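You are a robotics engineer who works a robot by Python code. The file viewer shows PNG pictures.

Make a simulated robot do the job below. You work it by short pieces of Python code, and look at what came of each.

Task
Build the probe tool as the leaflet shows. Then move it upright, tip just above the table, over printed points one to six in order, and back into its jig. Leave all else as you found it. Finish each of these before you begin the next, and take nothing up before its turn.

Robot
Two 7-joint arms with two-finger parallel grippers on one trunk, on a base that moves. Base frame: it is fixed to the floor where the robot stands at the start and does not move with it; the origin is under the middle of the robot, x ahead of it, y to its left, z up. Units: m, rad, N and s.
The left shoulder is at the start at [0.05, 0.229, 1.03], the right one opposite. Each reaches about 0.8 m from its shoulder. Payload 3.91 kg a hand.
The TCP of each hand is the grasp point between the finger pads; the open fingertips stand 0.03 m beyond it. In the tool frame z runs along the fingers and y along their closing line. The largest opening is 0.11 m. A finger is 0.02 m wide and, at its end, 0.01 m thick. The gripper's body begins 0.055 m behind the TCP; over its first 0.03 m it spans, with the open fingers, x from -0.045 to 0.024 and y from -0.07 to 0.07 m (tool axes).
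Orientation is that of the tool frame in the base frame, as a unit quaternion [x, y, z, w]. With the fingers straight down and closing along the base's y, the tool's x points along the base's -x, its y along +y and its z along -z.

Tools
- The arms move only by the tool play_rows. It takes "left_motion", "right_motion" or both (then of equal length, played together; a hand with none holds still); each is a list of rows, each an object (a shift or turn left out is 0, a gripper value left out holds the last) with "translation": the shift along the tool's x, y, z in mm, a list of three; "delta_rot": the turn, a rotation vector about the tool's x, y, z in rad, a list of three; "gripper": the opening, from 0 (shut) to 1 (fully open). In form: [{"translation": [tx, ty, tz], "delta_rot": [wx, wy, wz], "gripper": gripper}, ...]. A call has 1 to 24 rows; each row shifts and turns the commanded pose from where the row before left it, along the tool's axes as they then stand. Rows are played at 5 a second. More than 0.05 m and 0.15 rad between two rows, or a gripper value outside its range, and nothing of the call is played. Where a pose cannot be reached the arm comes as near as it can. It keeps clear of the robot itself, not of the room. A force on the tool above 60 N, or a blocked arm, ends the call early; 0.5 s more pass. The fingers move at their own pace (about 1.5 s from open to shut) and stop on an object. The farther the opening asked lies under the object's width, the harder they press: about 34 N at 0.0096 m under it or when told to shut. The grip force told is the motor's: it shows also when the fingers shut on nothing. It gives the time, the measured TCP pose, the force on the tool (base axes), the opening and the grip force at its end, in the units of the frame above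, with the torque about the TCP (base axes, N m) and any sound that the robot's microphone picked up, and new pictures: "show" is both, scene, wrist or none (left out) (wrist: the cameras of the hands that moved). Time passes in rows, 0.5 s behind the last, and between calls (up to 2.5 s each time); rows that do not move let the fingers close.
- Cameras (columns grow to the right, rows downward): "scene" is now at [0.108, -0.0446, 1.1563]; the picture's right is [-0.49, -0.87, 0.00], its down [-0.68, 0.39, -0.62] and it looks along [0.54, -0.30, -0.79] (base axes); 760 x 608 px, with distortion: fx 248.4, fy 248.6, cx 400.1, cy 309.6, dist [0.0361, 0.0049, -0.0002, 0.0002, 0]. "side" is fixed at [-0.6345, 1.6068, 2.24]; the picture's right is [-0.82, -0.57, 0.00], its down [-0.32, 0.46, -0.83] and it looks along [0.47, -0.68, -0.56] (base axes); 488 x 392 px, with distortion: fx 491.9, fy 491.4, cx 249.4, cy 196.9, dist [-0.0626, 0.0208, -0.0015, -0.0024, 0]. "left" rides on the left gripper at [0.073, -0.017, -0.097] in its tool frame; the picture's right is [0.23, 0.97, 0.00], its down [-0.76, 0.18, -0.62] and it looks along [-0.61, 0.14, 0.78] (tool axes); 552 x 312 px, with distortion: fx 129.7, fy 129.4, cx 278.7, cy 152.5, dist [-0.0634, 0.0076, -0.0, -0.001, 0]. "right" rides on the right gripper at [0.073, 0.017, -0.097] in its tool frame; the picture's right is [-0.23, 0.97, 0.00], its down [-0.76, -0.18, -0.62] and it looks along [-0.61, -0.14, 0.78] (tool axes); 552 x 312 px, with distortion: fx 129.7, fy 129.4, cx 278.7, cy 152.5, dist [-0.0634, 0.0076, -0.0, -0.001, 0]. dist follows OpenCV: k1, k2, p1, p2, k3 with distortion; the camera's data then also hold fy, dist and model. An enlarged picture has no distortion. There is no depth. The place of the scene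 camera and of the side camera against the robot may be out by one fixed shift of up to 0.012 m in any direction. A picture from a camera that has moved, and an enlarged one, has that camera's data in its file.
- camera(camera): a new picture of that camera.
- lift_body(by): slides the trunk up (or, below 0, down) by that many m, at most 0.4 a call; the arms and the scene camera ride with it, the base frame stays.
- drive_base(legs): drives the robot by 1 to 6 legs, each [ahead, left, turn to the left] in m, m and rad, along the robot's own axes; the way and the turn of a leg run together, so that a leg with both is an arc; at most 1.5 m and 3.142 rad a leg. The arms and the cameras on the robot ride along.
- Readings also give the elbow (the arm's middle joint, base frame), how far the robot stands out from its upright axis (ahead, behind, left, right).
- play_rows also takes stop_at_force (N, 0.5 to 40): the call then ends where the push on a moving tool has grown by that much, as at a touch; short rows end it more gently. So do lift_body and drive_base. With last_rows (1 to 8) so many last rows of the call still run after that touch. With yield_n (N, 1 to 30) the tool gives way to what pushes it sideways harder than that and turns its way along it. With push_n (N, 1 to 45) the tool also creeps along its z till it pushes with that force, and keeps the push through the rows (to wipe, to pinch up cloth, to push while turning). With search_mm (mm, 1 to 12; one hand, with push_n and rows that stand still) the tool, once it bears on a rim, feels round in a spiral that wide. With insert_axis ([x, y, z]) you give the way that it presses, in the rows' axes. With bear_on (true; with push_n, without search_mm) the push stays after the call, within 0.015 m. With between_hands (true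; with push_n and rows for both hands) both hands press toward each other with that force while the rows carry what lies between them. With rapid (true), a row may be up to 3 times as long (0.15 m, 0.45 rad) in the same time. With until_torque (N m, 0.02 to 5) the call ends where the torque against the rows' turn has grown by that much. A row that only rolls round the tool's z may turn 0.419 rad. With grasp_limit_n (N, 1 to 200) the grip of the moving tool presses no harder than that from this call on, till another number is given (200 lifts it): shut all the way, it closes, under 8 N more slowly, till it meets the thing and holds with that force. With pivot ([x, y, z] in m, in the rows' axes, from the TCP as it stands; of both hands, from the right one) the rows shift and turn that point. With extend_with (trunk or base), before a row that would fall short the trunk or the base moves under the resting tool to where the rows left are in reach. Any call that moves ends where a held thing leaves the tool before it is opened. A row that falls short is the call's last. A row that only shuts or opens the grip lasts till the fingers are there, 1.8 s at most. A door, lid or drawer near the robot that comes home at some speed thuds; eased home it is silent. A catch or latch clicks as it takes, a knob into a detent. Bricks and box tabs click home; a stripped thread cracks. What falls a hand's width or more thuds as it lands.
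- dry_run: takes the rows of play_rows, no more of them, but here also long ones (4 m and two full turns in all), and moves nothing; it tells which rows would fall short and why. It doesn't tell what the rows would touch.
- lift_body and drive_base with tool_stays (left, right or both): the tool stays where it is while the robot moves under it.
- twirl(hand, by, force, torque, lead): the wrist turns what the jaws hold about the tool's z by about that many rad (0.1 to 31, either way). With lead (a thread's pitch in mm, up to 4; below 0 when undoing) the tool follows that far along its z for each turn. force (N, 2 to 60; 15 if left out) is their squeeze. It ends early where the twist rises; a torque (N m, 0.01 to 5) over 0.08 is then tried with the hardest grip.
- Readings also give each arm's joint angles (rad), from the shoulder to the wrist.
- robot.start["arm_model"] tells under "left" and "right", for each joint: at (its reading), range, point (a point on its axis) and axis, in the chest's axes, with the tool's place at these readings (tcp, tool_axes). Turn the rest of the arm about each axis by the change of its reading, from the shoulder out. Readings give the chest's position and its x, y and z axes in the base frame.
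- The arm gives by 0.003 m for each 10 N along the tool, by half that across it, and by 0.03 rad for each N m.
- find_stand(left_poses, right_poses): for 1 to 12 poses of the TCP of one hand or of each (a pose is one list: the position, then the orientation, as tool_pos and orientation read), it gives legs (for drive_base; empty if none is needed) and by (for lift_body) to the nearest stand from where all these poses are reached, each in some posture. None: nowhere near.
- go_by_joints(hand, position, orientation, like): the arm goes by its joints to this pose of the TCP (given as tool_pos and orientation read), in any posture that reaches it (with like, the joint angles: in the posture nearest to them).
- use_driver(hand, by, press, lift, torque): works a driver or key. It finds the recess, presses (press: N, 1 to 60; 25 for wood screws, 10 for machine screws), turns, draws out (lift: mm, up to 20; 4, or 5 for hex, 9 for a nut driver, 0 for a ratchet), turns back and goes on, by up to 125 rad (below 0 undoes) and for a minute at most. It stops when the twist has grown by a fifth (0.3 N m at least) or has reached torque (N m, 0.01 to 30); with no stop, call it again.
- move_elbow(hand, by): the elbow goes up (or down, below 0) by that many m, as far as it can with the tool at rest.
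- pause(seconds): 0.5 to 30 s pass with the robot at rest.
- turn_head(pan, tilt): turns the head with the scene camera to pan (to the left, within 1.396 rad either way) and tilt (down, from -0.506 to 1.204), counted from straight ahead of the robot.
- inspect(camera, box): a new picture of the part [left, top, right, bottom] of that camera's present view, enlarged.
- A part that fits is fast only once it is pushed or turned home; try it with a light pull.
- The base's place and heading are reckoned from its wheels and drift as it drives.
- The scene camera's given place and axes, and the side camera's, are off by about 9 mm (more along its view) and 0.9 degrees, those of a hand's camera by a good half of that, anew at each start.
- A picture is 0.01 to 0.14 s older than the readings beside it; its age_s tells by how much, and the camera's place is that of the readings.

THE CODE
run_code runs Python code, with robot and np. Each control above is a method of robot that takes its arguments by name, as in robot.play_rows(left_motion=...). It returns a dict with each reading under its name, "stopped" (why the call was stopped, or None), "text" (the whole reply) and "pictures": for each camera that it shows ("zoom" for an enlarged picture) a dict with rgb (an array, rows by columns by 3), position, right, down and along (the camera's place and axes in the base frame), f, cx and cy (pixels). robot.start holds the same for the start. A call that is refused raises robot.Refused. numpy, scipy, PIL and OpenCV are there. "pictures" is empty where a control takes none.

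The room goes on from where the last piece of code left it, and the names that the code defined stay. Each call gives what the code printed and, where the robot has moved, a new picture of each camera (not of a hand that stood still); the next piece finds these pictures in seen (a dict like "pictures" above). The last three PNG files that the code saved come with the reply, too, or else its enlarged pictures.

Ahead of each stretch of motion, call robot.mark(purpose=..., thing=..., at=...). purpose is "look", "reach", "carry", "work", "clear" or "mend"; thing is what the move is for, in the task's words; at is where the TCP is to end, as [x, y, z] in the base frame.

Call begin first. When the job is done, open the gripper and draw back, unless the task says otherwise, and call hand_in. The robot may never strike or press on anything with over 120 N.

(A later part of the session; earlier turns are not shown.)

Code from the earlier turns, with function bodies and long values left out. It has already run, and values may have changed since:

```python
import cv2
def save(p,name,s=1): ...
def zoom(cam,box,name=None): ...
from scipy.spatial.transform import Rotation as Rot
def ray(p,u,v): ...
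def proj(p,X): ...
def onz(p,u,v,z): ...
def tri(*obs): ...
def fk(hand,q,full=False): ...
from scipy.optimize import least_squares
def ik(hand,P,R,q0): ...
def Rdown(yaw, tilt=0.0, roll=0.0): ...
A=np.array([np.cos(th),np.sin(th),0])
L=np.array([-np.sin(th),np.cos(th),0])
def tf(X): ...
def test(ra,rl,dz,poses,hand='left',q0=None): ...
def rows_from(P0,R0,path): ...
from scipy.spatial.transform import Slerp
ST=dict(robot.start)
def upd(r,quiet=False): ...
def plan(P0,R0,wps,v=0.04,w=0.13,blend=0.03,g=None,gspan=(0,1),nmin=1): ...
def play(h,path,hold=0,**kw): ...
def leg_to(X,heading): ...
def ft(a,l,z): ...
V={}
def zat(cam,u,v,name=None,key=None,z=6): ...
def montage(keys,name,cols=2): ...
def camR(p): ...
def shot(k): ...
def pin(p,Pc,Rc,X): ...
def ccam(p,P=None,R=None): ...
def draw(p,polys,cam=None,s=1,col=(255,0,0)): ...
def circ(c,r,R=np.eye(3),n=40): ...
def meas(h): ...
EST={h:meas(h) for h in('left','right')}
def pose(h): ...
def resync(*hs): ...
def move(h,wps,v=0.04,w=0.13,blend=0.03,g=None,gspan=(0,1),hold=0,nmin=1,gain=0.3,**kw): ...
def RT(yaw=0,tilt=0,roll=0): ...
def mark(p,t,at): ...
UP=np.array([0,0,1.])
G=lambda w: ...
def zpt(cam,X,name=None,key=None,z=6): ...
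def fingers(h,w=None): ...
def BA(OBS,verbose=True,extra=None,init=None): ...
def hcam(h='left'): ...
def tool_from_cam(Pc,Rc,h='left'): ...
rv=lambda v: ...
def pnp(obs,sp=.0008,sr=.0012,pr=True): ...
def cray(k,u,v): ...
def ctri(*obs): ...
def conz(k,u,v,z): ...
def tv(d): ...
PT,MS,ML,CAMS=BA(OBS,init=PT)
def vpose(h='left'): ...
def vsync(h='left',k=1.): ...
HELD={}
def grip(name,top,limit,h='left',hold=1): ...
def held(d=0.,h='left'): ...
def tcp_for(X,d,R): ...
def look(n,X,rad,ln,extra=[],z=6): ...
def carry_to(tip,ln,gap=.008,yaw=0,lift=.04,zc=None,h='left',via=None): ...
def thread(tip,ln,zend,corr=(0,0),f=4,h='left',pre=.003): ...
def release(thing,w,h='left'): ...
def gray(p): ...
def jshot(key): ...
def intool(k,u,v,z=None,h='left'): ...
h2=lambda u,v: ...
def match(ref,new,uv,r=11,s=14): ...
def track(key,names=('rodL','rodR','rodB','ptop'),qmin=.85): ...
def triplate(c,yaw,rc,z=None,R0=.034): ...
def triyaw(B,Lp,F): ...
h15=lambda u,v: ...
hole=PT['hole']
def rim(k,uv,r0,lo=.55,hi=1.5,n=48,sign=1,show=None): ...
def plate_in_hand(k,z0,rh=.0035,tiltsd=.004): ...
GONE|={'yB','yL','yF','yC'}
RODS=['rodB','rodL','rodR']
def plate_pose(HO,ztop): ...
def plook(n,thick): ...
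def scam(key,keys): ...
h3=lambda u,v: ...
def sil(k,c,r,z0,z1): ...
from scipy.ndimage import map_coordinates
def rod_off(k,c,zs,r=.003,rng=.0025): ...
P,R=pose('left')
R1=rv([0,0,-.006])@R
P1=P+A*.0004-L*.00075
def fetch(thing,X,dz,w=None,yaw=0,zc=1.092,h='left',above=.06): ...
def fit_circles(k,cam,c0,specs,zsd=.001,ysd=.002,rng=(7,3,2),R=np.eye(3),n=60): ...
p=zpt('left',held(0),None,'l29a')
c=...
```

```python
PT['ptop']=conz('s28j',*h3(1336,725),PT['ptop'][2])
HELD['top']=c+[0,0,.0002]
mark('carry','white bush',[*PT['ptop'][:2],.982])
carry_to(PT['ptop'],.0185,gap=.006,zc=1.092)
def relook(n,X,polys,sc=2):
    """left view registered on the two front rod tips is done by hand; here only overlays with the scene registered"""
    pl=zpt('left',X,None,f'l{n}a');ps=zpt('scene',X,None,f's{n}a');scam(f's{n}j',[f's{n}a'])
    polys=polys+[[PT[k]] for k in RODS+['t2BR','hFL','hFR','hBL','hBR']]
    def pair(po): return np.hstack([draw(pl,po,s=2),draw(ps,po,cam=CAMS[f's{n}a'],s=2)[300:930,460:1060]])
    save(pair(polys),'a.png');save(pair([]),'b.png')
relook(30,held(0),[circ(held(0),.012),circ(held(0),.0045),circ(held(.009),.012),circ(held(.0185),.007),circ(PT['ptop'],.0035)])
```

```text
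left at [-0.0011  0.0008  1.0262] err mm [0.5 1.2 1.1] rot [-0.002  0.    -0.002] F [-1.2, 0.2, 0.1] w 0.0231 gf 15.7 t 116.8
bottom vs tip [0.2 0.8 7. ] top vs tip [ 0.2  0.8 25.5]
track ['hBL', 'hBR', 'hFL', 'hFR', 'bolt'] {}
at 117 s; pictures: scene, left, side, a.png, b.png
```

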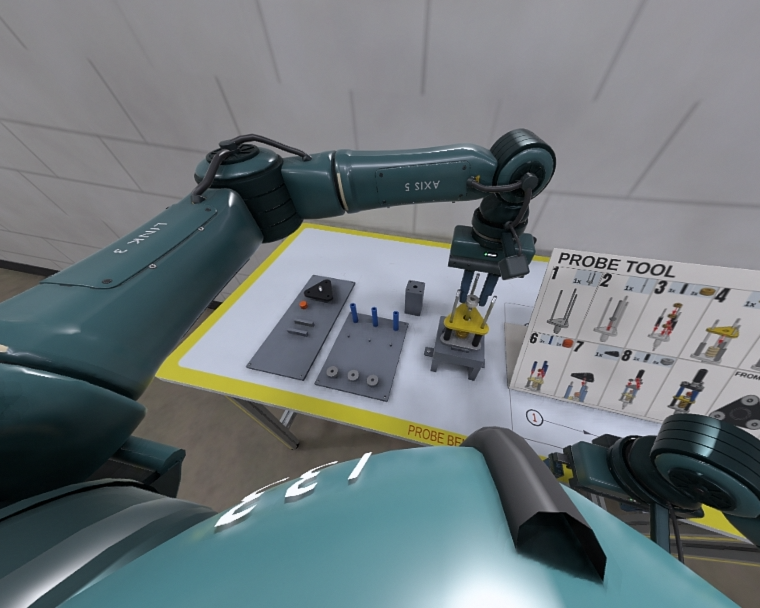

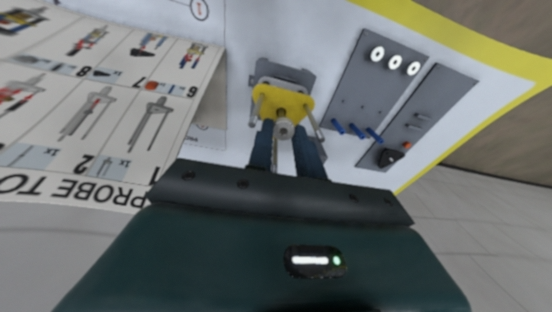

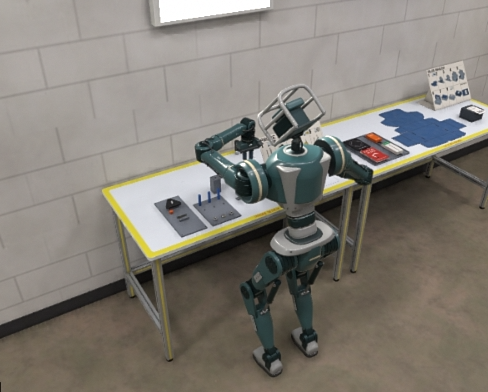

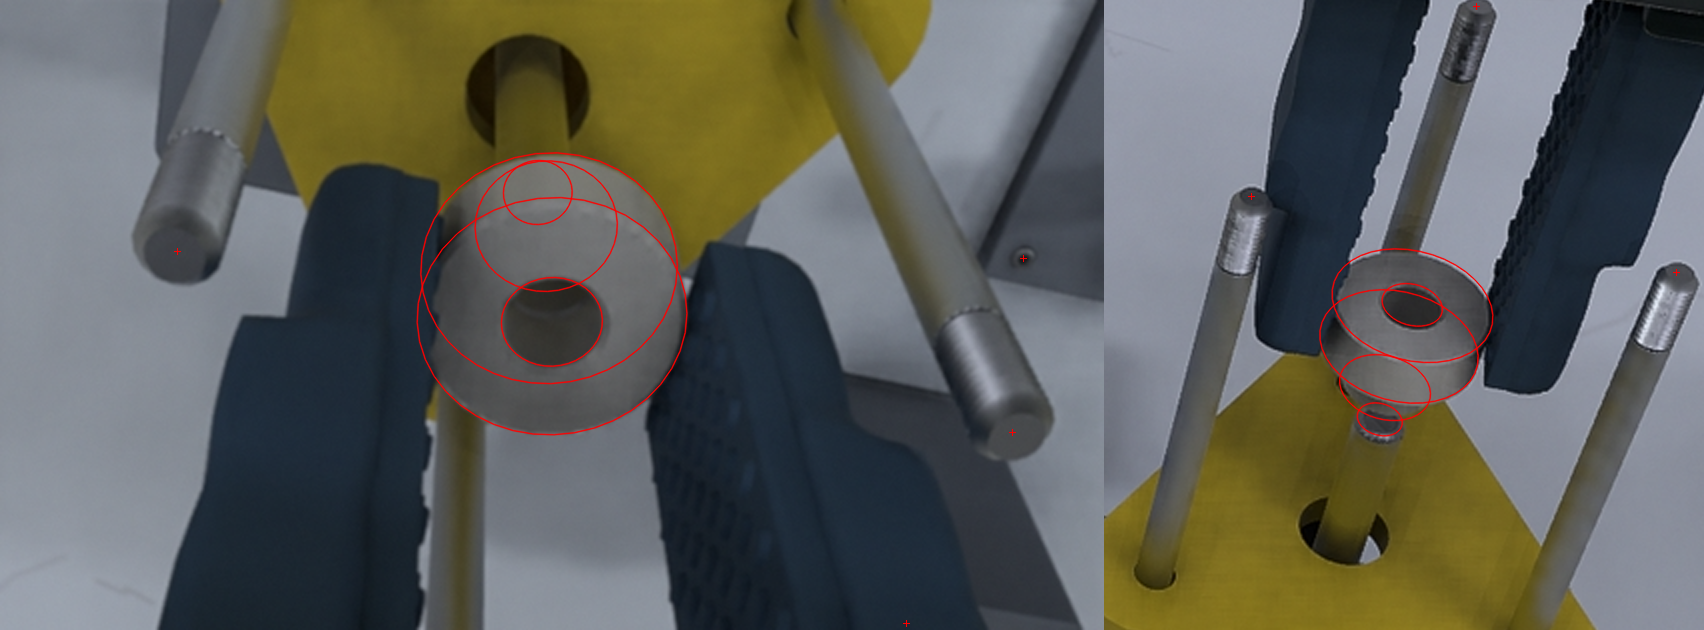

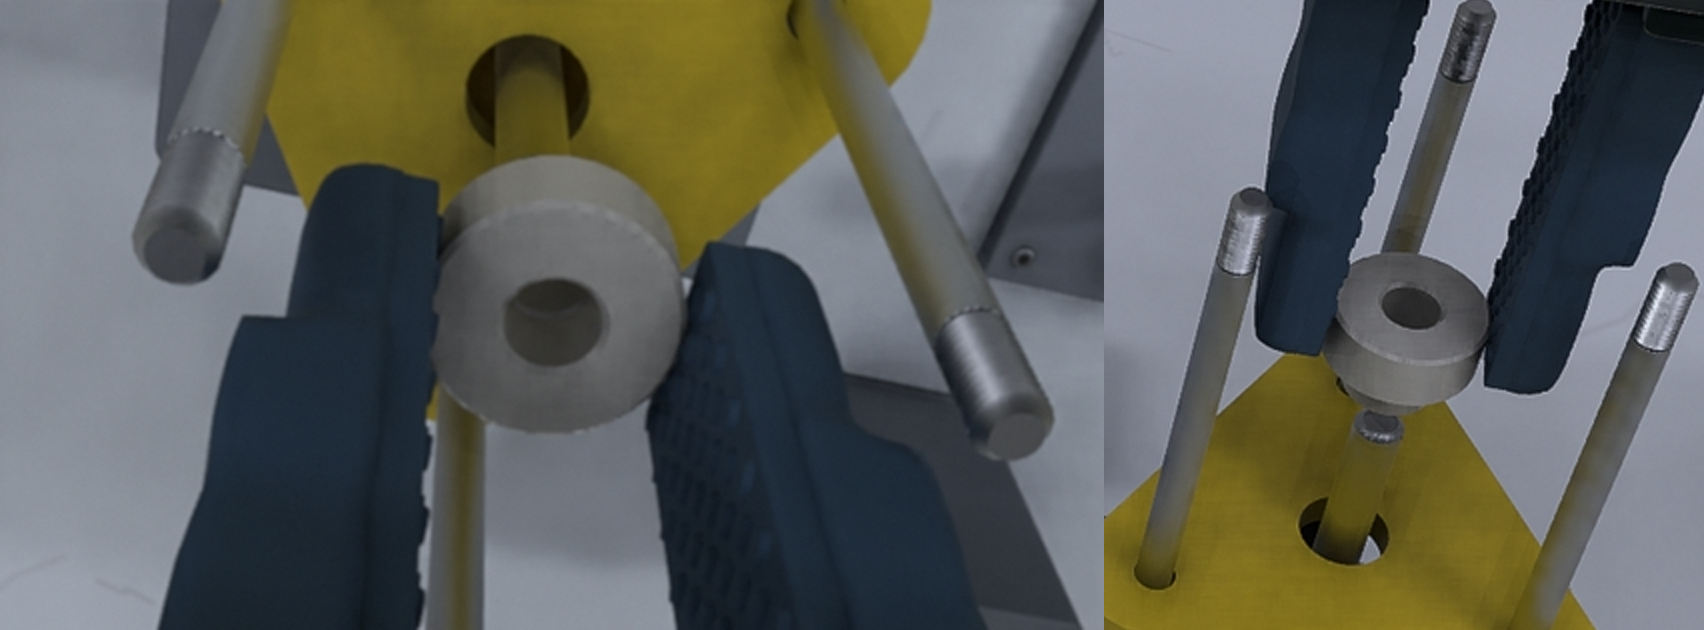

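```python
cen=np.mean([PT[n] for n in RODS],0);print(tv(cen-PT['ptop']))
r=thread(PT['ptop'],.0185,.9815,corr=(.4,0),f=5,pre=.002)
p=zpt('scene',hole+UP*.07,'b.png','s31');p=zpt('left',held(0),None,'l31');save(p,'a.png',2)
```

```text
[ 1.3 -0.  55.7]
STOPPED: stopped in row 6 (left hand): the force on the tool changed by as much as was asked; the commanded pose now lies on the row's line, as far along as the tool got
left at [-0.001   0.0004  0.9902] err mm [0.3 0.8 8.7] rot [-0.002 -0.002  0.   ] F [0.8, 0.0, 0.7] w 0.0231 gf 16.1 t 119.2
at 119 s; pictures: scene, left, side, b.png, a.png
```

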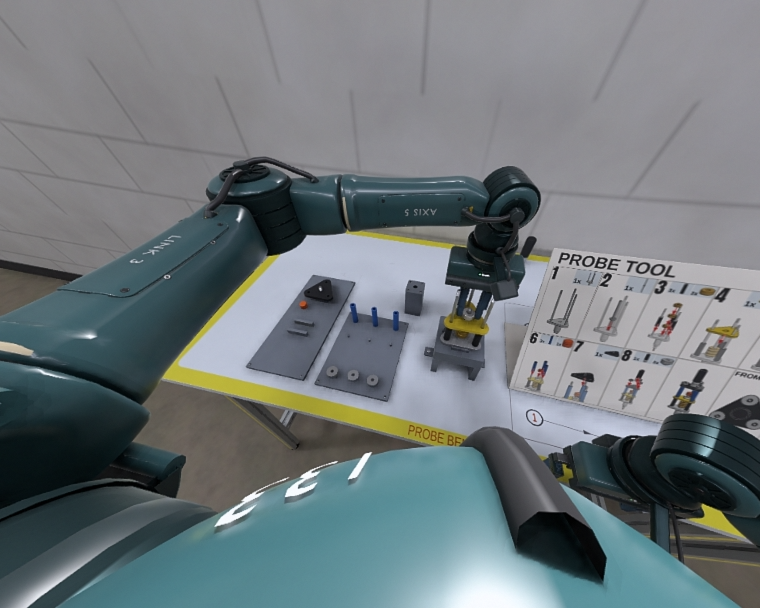

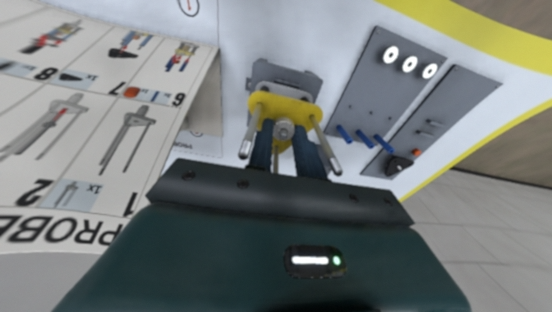

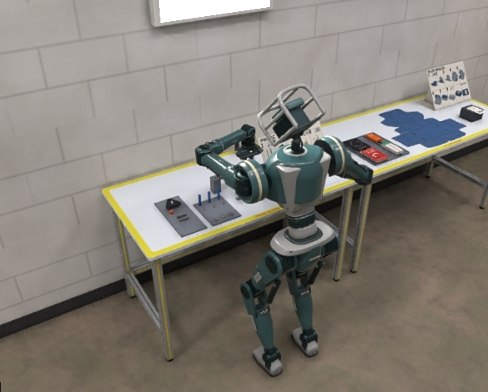

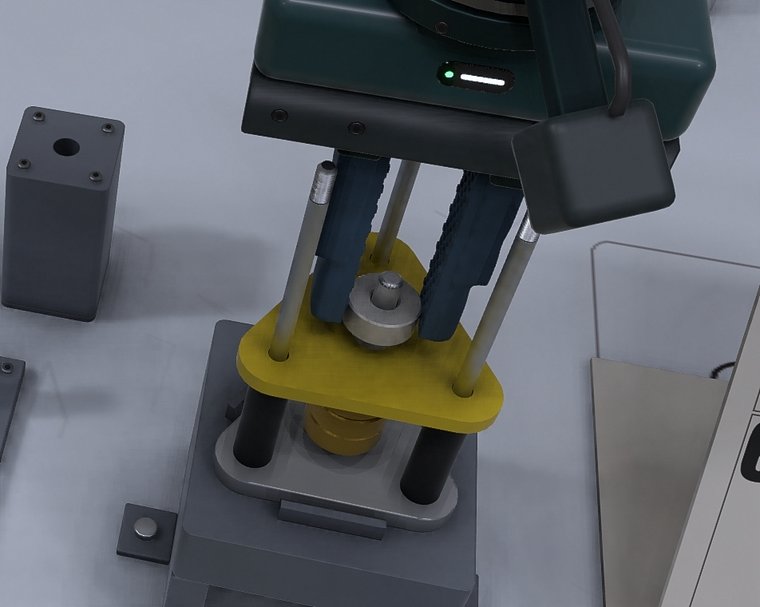

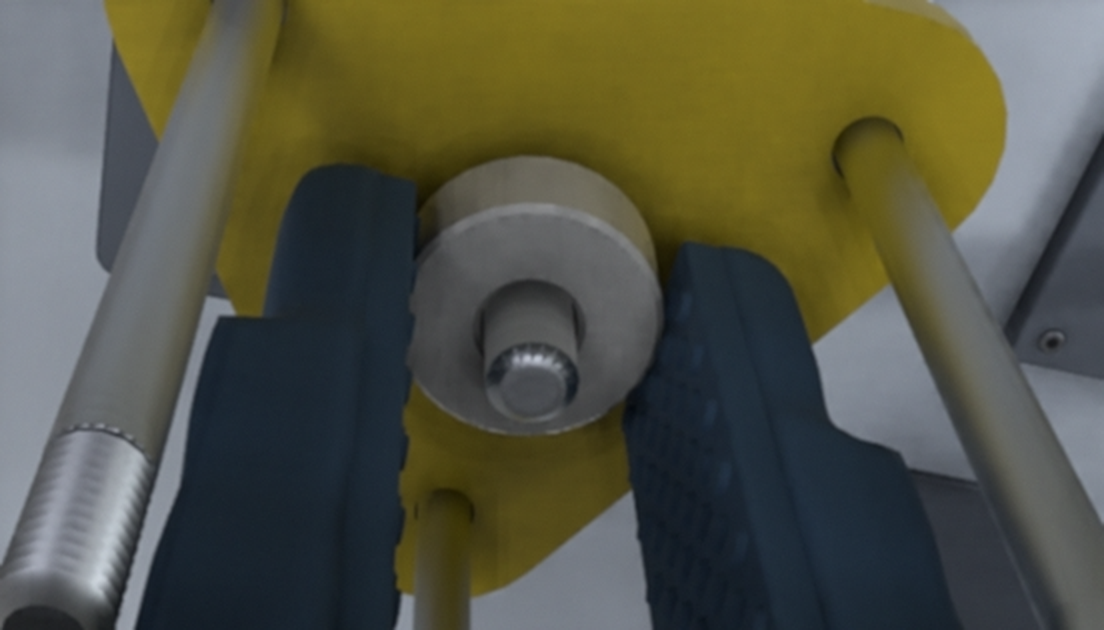

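```python
pnp({'l30a':dict(rodR=h2(175,253),rodL=h2(1016,436),t2BR=h2(1022,257))})
cl,ab=rim('l30a',h2(528,93),30,sign=1);print(cl,ab)
yh=fit_circles('l30a',CAMS['l30a'],np.r_[cen[:2],.9485],[(.007,0,1,(0,360))],zsd=.0002,ysd=.01);print('hole by left',tv(yh-cen))
yh2=fit_circles('s30a',CAMS['s30a'],np.r_[cen[:2],.9485],[(.007,0,1,(0,360))],zsd=.0002,ysd=.01);print('hole by scene',tv(yh2-cen))
scam('s31j',['s31'])
b=fit_circles('s31',CAMS['s31'],np.r_[cen[:2],.9668],[(.0118,0,-1,(100,300)),(.012,-.009,0,(110,200))],zsd=.0005,ysd=.01);print('bush by scene',tv(b-cen))
p=zat('left',290,140,None,'l31b',z=4);save(draw(p,[[PT[k]] for k in RODS+['t2BR']],s=2),'a.png')
save(draw(V['s31'],[circ(b,.012),circ(yh2,.007)]+[[PT[k]] for k in RODS],cam=CAMS['s31'],s=3)[400:1300,600:1700],'b.png')
```

```text
pnp [ 0.1 -0.1 -0.8  0.4 -0.8  0.3] res [ 0.1  0.3 -0.2 -0.6  0.5  0.7]
[263.5545  49.0264] (62.2, 65.0)
  circle fit [ 604.36 -200.03  948.53] n 43 med res px 0.33
hole by left [ -0.1  -0.3 -84.2]
  circle fit [ 604.26 -199.7   948.51] n 43 med res px 0.53
hole by scene [ -0.3  -0.1 -84.2]
track ['hBL', 'hBR', 'hFL', 'hFR', 'bolt'] {}
  circle fit [ 602.82 -199.04  966.78] n 48 med res px 0.37
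bush by scene [ -1.9  -0.1 -65.9]
at 119 s; pictures: a.png, b.png
```

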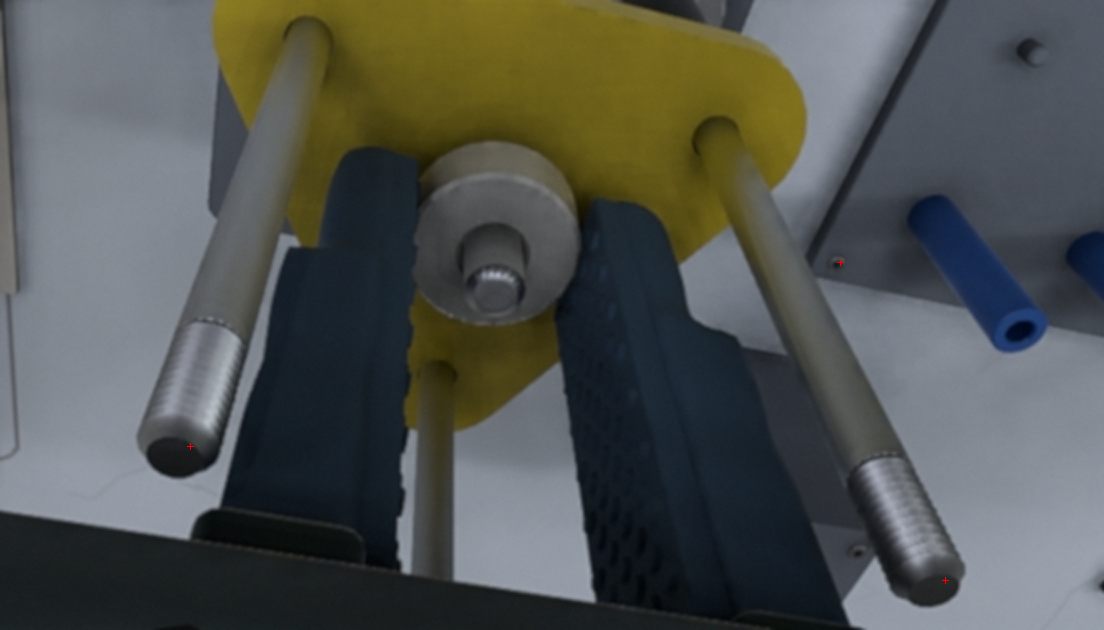

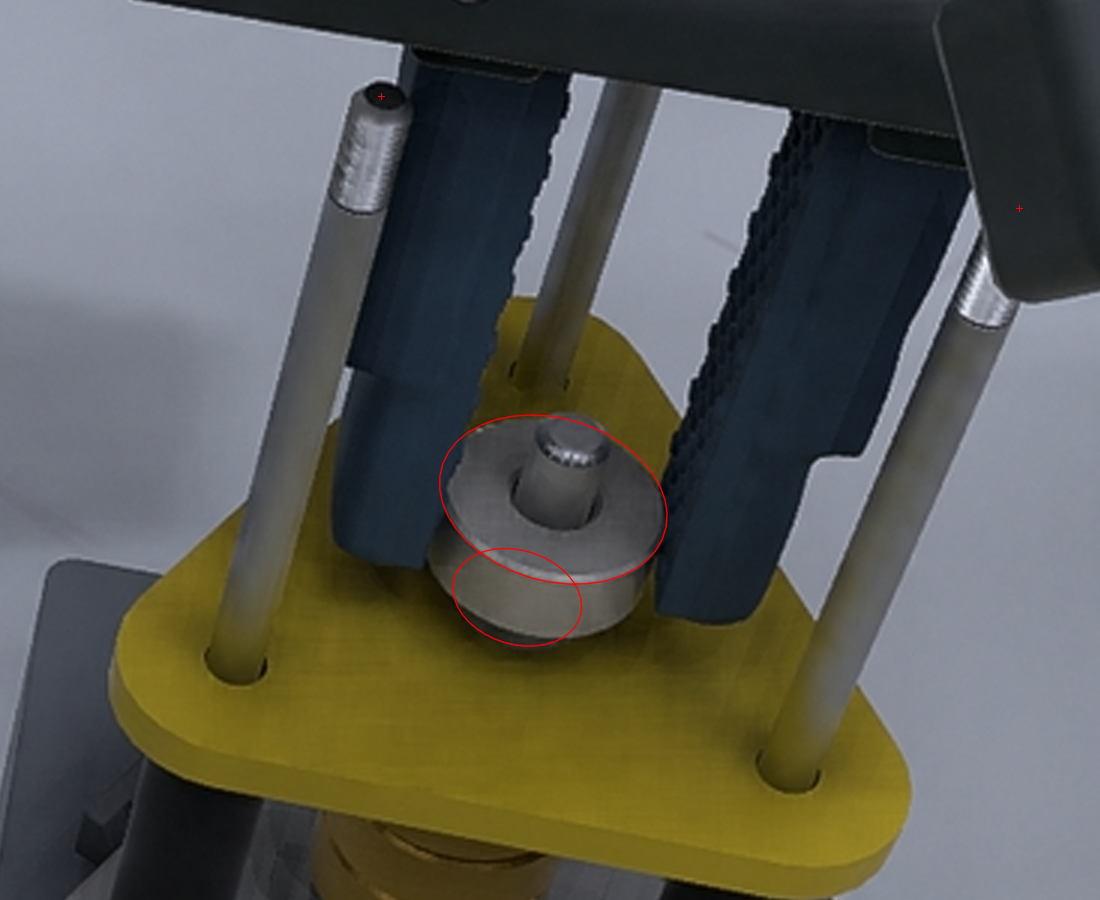

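```python
pnp({'l31b':dict(rodR=h2(177,457),rodL=h2(929,587),t2BR=h2(838,263),blueR=h2(1020,329),hFL=h2(857,551))})
c=fit_circles('l31',hcam(),HELD['top'],[(.0118,0,-1,(-60,60)),(.0118,0,0,(130,230)),(.012,.009,0,(-50,50))],rng=(5,3,2),zsd=.0005)
Pt,Rt=tool_from_cam(*CAMS['l31b']);print(tv(Pt+Rt@c-(yh+yh2)/2),Pt[2])
```

```text
pnp [-0.6  1.2 -0.1 -0.4 -0.6 -1.1] res [-0.  -0.5  0.4  0.2 -0.5  0.  -0.5  1.1 -0.  -0.1]
  circle fit [ 1.9  -0.2  23.42] n 58 med res px 0.18
[-0.7  0.  17.7] 0.9896865197521879
at 119 s; pictures: none, as the robot has not moved
```

```python
EST['left']=(Pt,Rt);P1=Pt+A*.0009
r=move('left',[(P1+UP*.0002,None),(np.r_[P1[:2],.9812],None)],v=.003,blend=.0003,gain=0,stop_at_force=6,hold=2)
p=zpt('scene',hole+UP*.07,'b.png','s32');p=zat('left',290,140,None,'l32',z=4);save(p,'a.png',2)
```

```text
STOPPED: stopped in row 4 (left hand): the force on the tool changed by as much as was asked; the commanded pose now lies on the row's line, as far along as the tool got
left at [-0.0004  0.0002  0.9897] err mm [0.1 1.  8.5] rot [-0.001 -0.     0.002] F [0.4, 0.2, -0.7] w 0.0231 gf 15.8 t 120.5
at 121 s; pictures: scene, side, b.png, a.png
```

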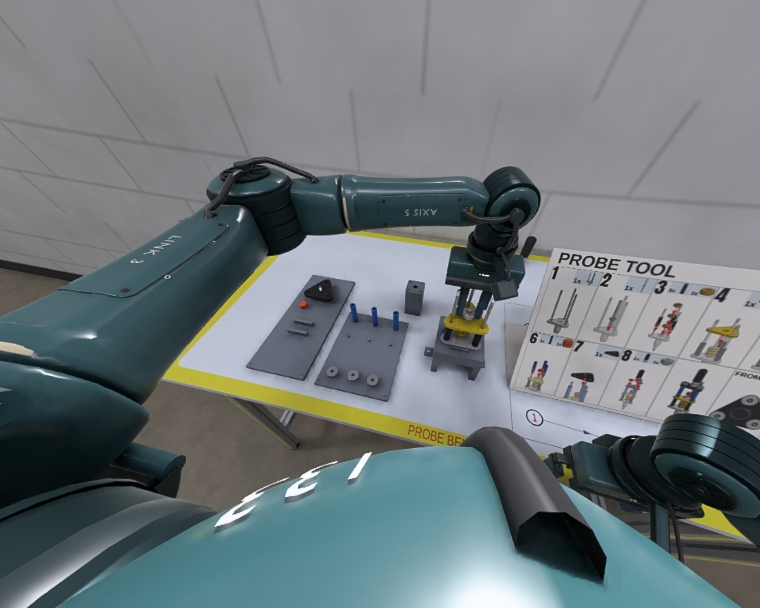

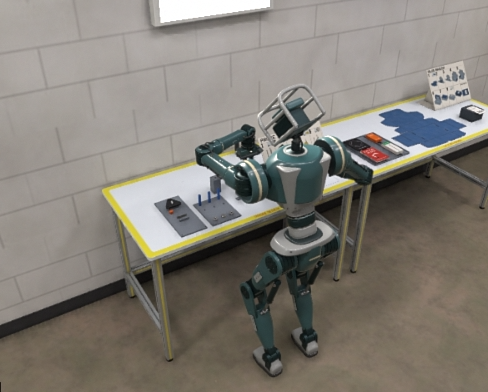

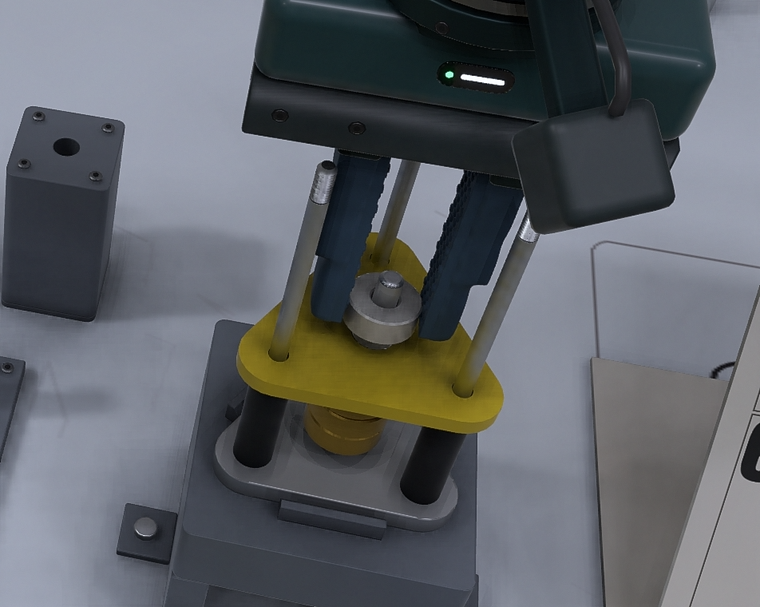

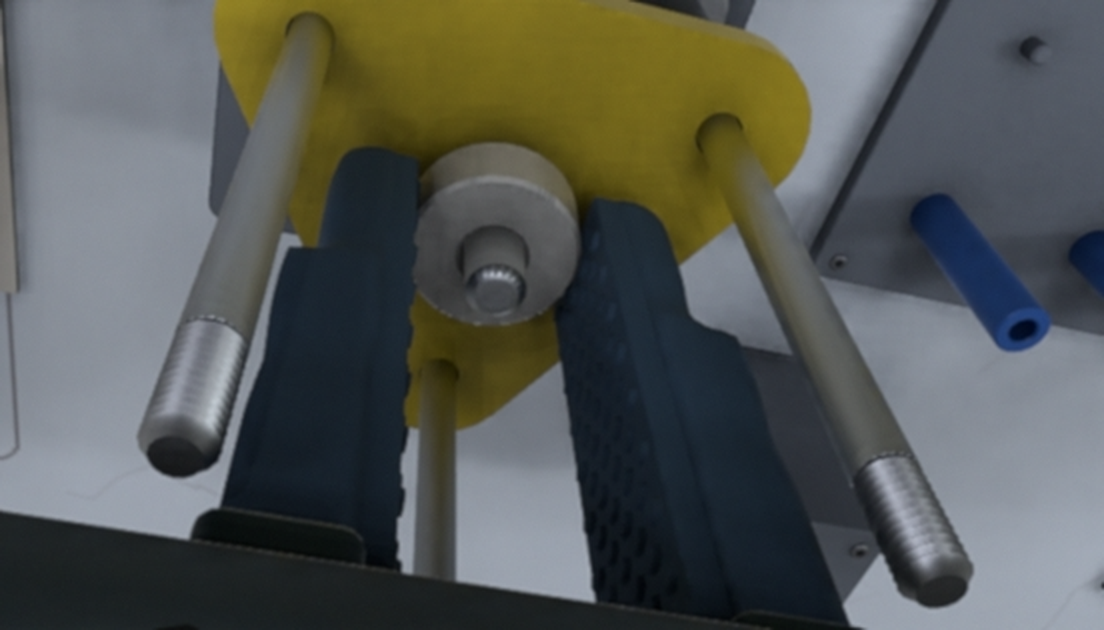

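```python
scam('s32j',['s32'])
def crop(k,X,r=60,s=6,polys=[],gain=1):
    cam=CAMS.get(k) or ccam(V[k]);u,v=pin(V[k],*cam,X)[0];p=dict(V[k]);p['rgb']=np.clip(p['rgb'].astype(float)*gain,0,255).astype(np.uint8)
    im=draw(p,polys,cam=cam,s=s);u,v=int(u*s),int(v*s);return im[max(v-r*s,0):v+r*s,max(u-r*s,0):u+r*s]
yhm=(yh+yh2)/2
save(np.hstack([crop('s31',yhm+UP*.008,gain=1.8),crop('s32',yhm+UP*.008,gain=1.8)]),'a.png')
save(np.hstack([crop('s30a',yhm+UP*.025,gain=1.6,r=70,s=5),crop('s32',yhm+UP*.008,gain=1.8,polys=[circ(yhm,.007)],r=70,s=5)]),'b.png')
pnp({'l32':dict(rodR=h2(177,456),rodL=h2(935,590),t2BR=h2(840,262),blueR=h2(1023,329),hFL=h2(859,551))})
c=fit_circles('l32',hcam(),HELD['top'],[(.0118,0,-1,(-60,60)),(.0118,0,0,(130,230)),(.012,.009,0,(-50,50))],rng=(5,3,2),zsd=.0005)
Pt,Rt=tool_from_cam(*CAMS['l32']);print(tv(Pt+Rt@c-yhm),Pt[2])
print(r['text'])
zoom('scene',[670,265,760,345],'c.png')
```

```text
track ['hBL', 'hBR', 'hFL', 'hFR', 'bolt'] {}
pnp [-0.7  1.4 -0.2 -0.9 -0.6 -0.7] res [-0.1  0.1  0.6 -0.5 -0.5  0.2 -0.6  0.9 -0.1 -0.1]
  circle fit [ 1.67 -0.22 23.58] n 58 med res px 0.37
[ 0.  -0.1 17.1] 0.9891708165494978
time: 120.5
left_tool_pos: [0.6067, -0.1996, 0.9897]
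left_orientation: [0.213, 0.977, -0.002, 0.001]
left_force: [0.4, 0.2, -0.7]
left_wrist_torque: [-0.04, -0.02, -0.01]
left_grip_width: 0.0231
left_gripper_force: 15.8
left_joint angles: [1.545, 0.164, -1.536, 1.48, -1.602, 1.595, -1.819]
left_elbow: [0.6422, 0.1003, 1.1736]
right_tool_pos: [0.3275, -0.3017, 0.8594]
right_orientation: [0.216, 0.976, 0.0, -0.001]
right_force: [0.0, -0.3, -0.3]
right_wrist_torque: [0.04, 0.01, 0.0]
right_grip_width: 0.1099
right_gripper_force: 0.2
right_joint angles: [0.002, 0.916, -0.468, 2.487, 0.826, -1.841, 0.972]
right_elbow: [0.0659, -0.441, 0.9833]
left joints allow a turn about the tool's z of: [1.047, -4.887]
trunk travel left (down, up): [-0.399, 0.104]
robot x, y, heading: [0.2019, 0.0135, -0.433]
stands out: [0.5, 0.295, 0.315, 0.539]
chest position: [0.2058, 0.0159, 1.1792]
chest axes: [[0.906, -0.4232, 0.0], [0.4232, 0.906, 0.0], [0.0, 0.0001, 1.0]]
head pan, tilt: [0.25, 0.848]
stopped in row 4 (left hand): the force on the tool changed by as much as was asked; the commanded pose now lies on the row's line, as far along as the tool got
at 121 s; pictures: a.png, b.png, c.png
```

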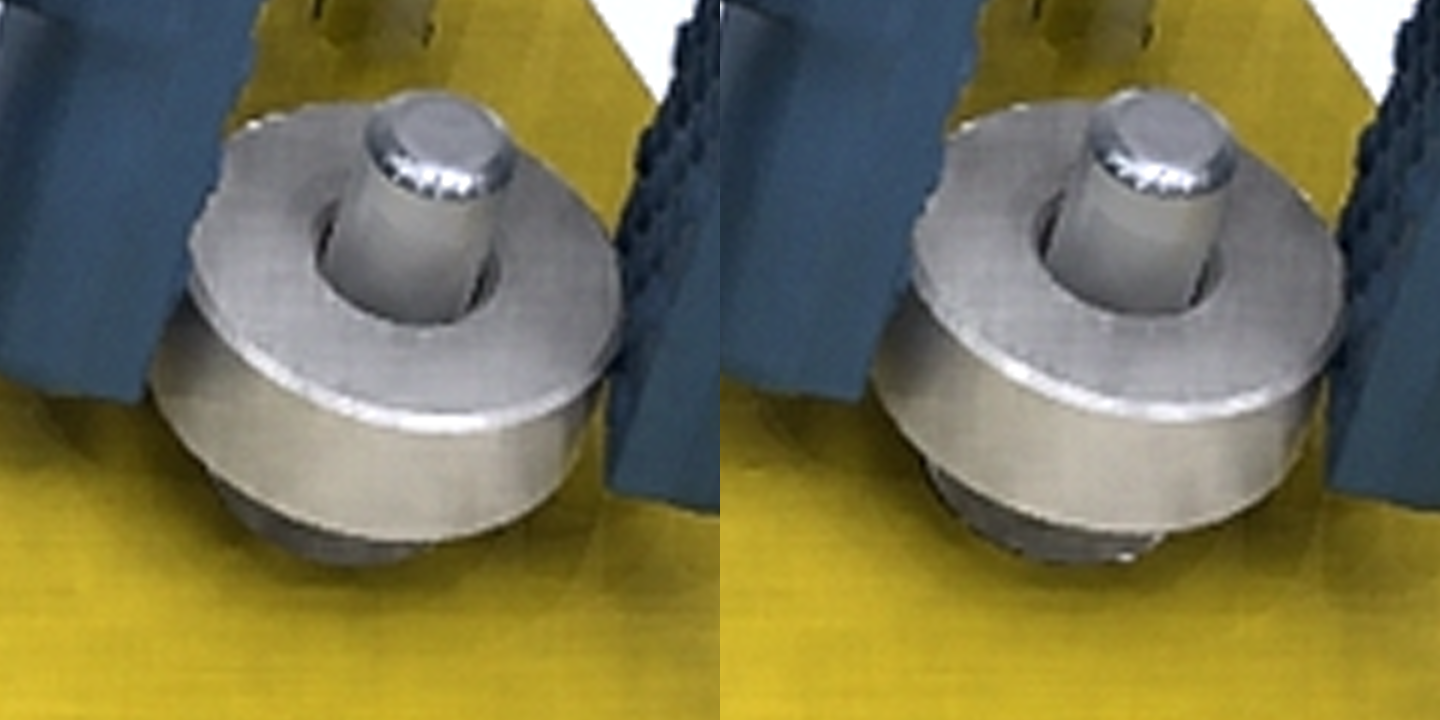

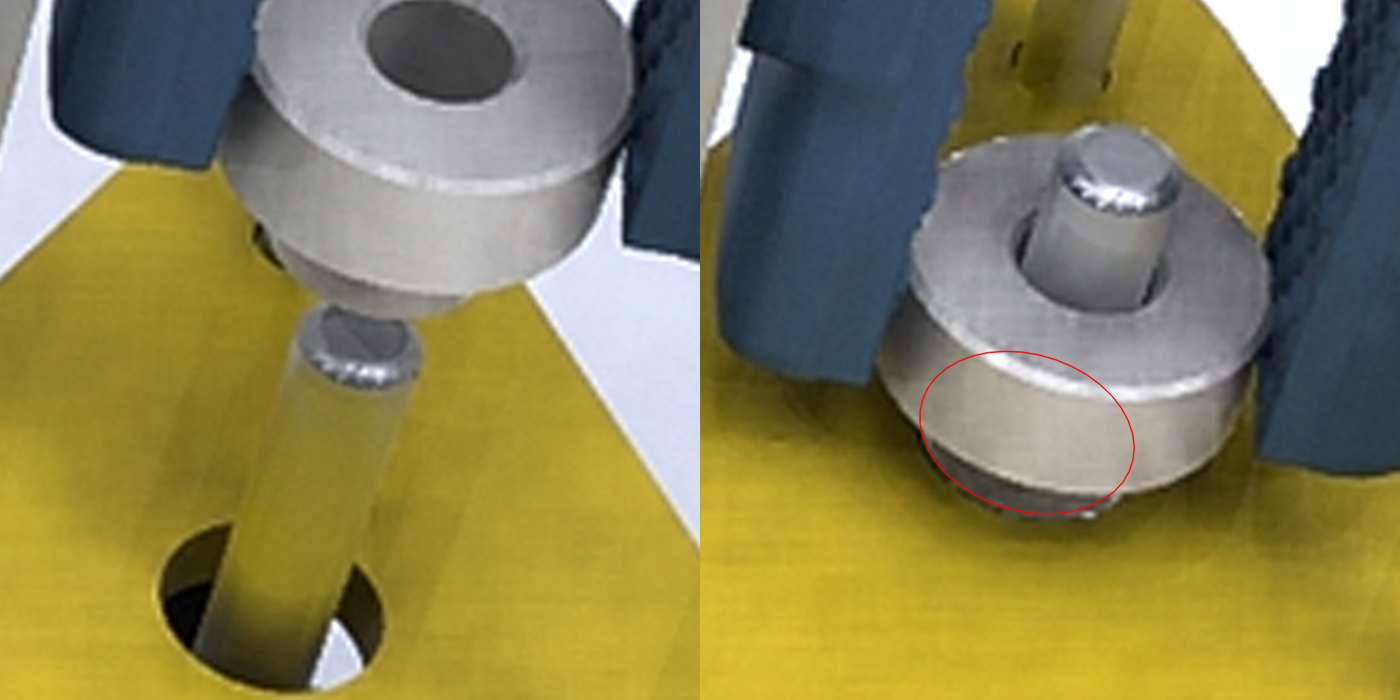

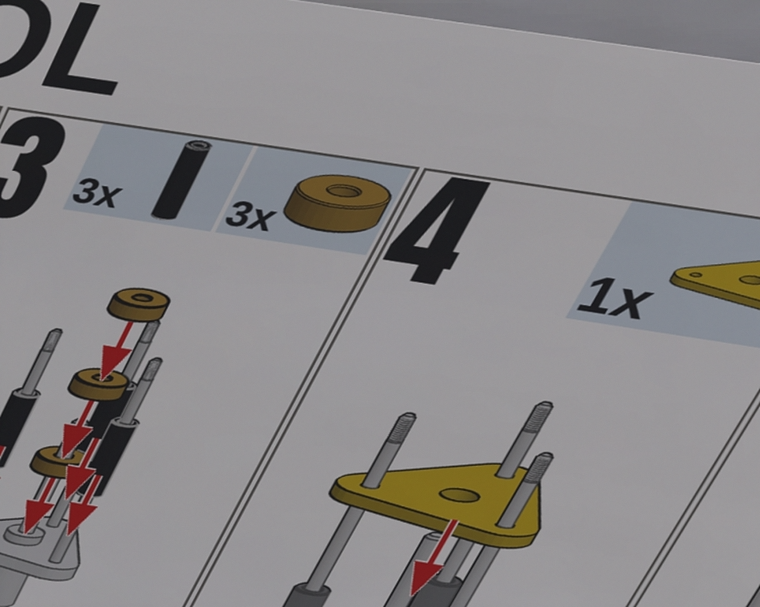

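```python
mark('work','white bush',[*yhm[:2],.981])
r=upd(robot.play_rows(left_motion=[{'translation':[0,0,0],'gripper':0}]*6,push_n=12,search_mm=1.5,grasp_limit_n=30));print(r['text']);resync('left')
p=zpt('scene',hole+UP*.07,'b.png','s33');p=zat('left',290,140,None,'l33',z=4);save(p,'a.png',2)
```

```text
STOPPED: stopped in row 6 (left hand): it sank and bears again, or is held from two sides; the commanded pose is now the measured one
time: 129.4
left_tool_pos: [0.6063, -0.201, 0.9825]
left_orientation: [0.206, 0.978, 0.001, 0.002]
left_force: [0.0, -0.7, 0.0]
left_mean force: [0.53, 0.37, 7.79]
left_wrist_torque: [-0.03, 0.03, 0.03]
left_grip_width: 0.0228
left_gripper_force: 25.5
left_joint angles: [1.534, 0.157, -1.546, 1.475, -1.614, 1.588, -1.805]
left_elbow: [0.6416, 0.0972, 1.1665]
right_tool_pos: [0.3276, -0.3017, 0.8595]
right_orientation: [0.216, 0.976, 0.0, -0.001]
right_force: [-0.2, -0.1, -0.7]
right_mean force: [0.05, 0.0, -0.05]
right_wrist_torque: [0.04, -0.02, -0.01]
right_grip_width: 0.1099
right_gripper_force: 0.1
right_joint angles: [0.002, 0.916, -0.468, 2.489, 0.826, -1.841, 0.972]
right_elbow: [0.0659, -0.441, 0.9833]
left joints allow a turn about the tool's z of: [1.047, -4.887]
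the left tool went since the first touch: [-0.0002, -0.0008, -0.0079]
trunk travel left (down, up): [-0.399, 0.104]
robot x, y, heading: [0.2019, 0.0135, -0.433]
stands out: [0.5, 0.295, 0.313, 0.539]
chest position: [0.2057, 0.0159, 1.1791]
chest axes: [[0.906, -0.4232, 0.0001], [0.4232, 0.906, 0.0], [-0.0001, 0.0001, 1.0]]
head pan, tilt: [0.25, 0.848]
stopped in row 6 (left hand): it sank and bears again, or is held from two sides; the commanded pose is now the measured one
at 129 s; pictures: scene, left, side, b.png, a.png
```

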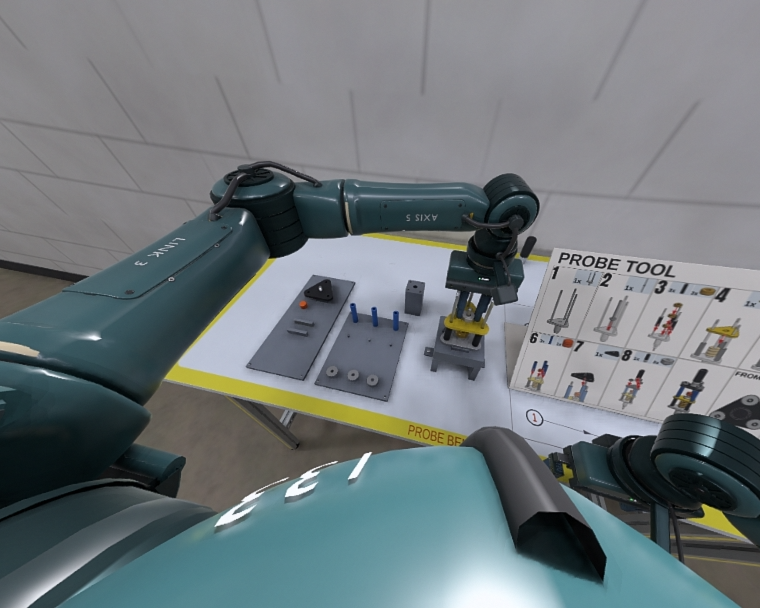

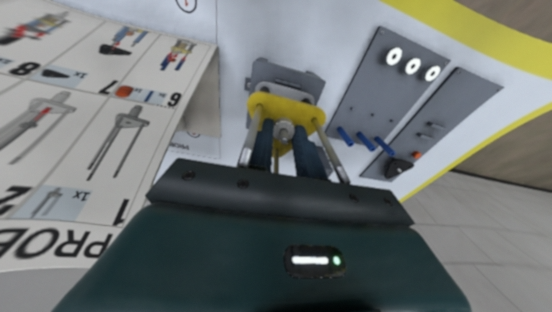

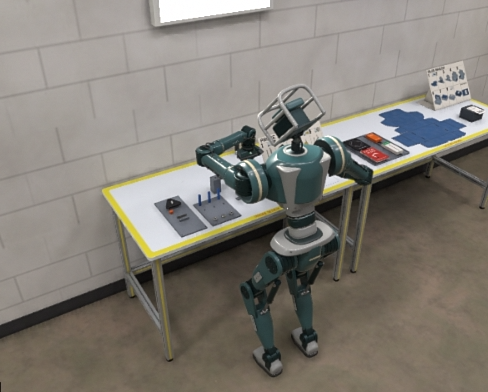

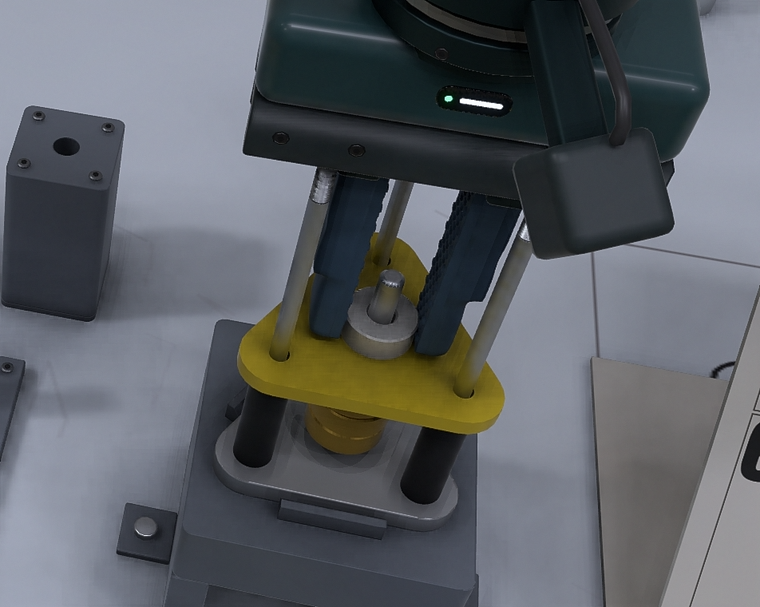

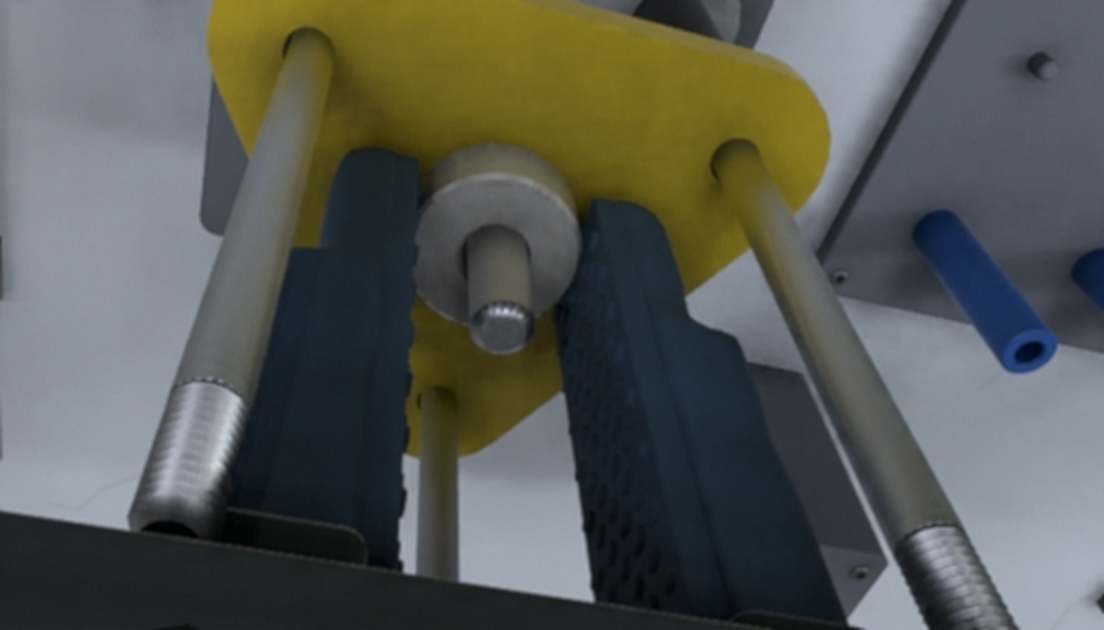

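```python
vsync(k=.6)
release('white bush',.033)
fetch('orange cap',PT['orange']+A*.0015,.0205,w=.034,yaw=0)
pj=track('s34j');save(draw(pj,[circ(np.r_[yhm[:2],.9575],.012),circ(np.r_[yhm[:2],.9485],.012),circ(PT['ptop'],.0025)],cam=CAMS['s34j'],s=4)[700:1500,1300:2100],'c.png')
save(pj,'b.png')
p=zpt('left',PT['orange'],None,'l34a')
c=fit_circles('l34a',hcam(),[.0015,0,.0205],[(.009,0,0,(100,260))],rng=(9,4,2),zsd=.0005)
save(draw(p,[circ(c,.009),circ(c+[0,0,.014],.009)],cam=hcam(),s=2),'a.png')
```

```text
left at [ 0.001  -0.0015  0.9813] err mm [ 1.4  0.1 -1. ] rot [-0.  0.  0.] F [0.4, -0.4, -0.5] w 0.0328 gf 0.0 t 130.0 left_mean force: [-0.45, 0.15, 0.03] right_mean force: [0.07, 0.2, -0.14]
at grasp, off [ 0.7 -0.5 -1.1] w 0.0336 F [0.1, 0.6, 0.0]
track ['hBL', 'hBR', 'hFL', 'hFR', 'bolt'] {'rodL': ([-0.0, -0.1], 0.98), 'rodR': ([-0.0, -0.1], 0.99), 'rodB': ([-0.1, -0.1], 0.96)}
  circle fit [ 1.23  2.19 20.41] n 23 med res px 0.45
at 134 s; pictures: scene, left, side, c.png, b.png, a.png
```

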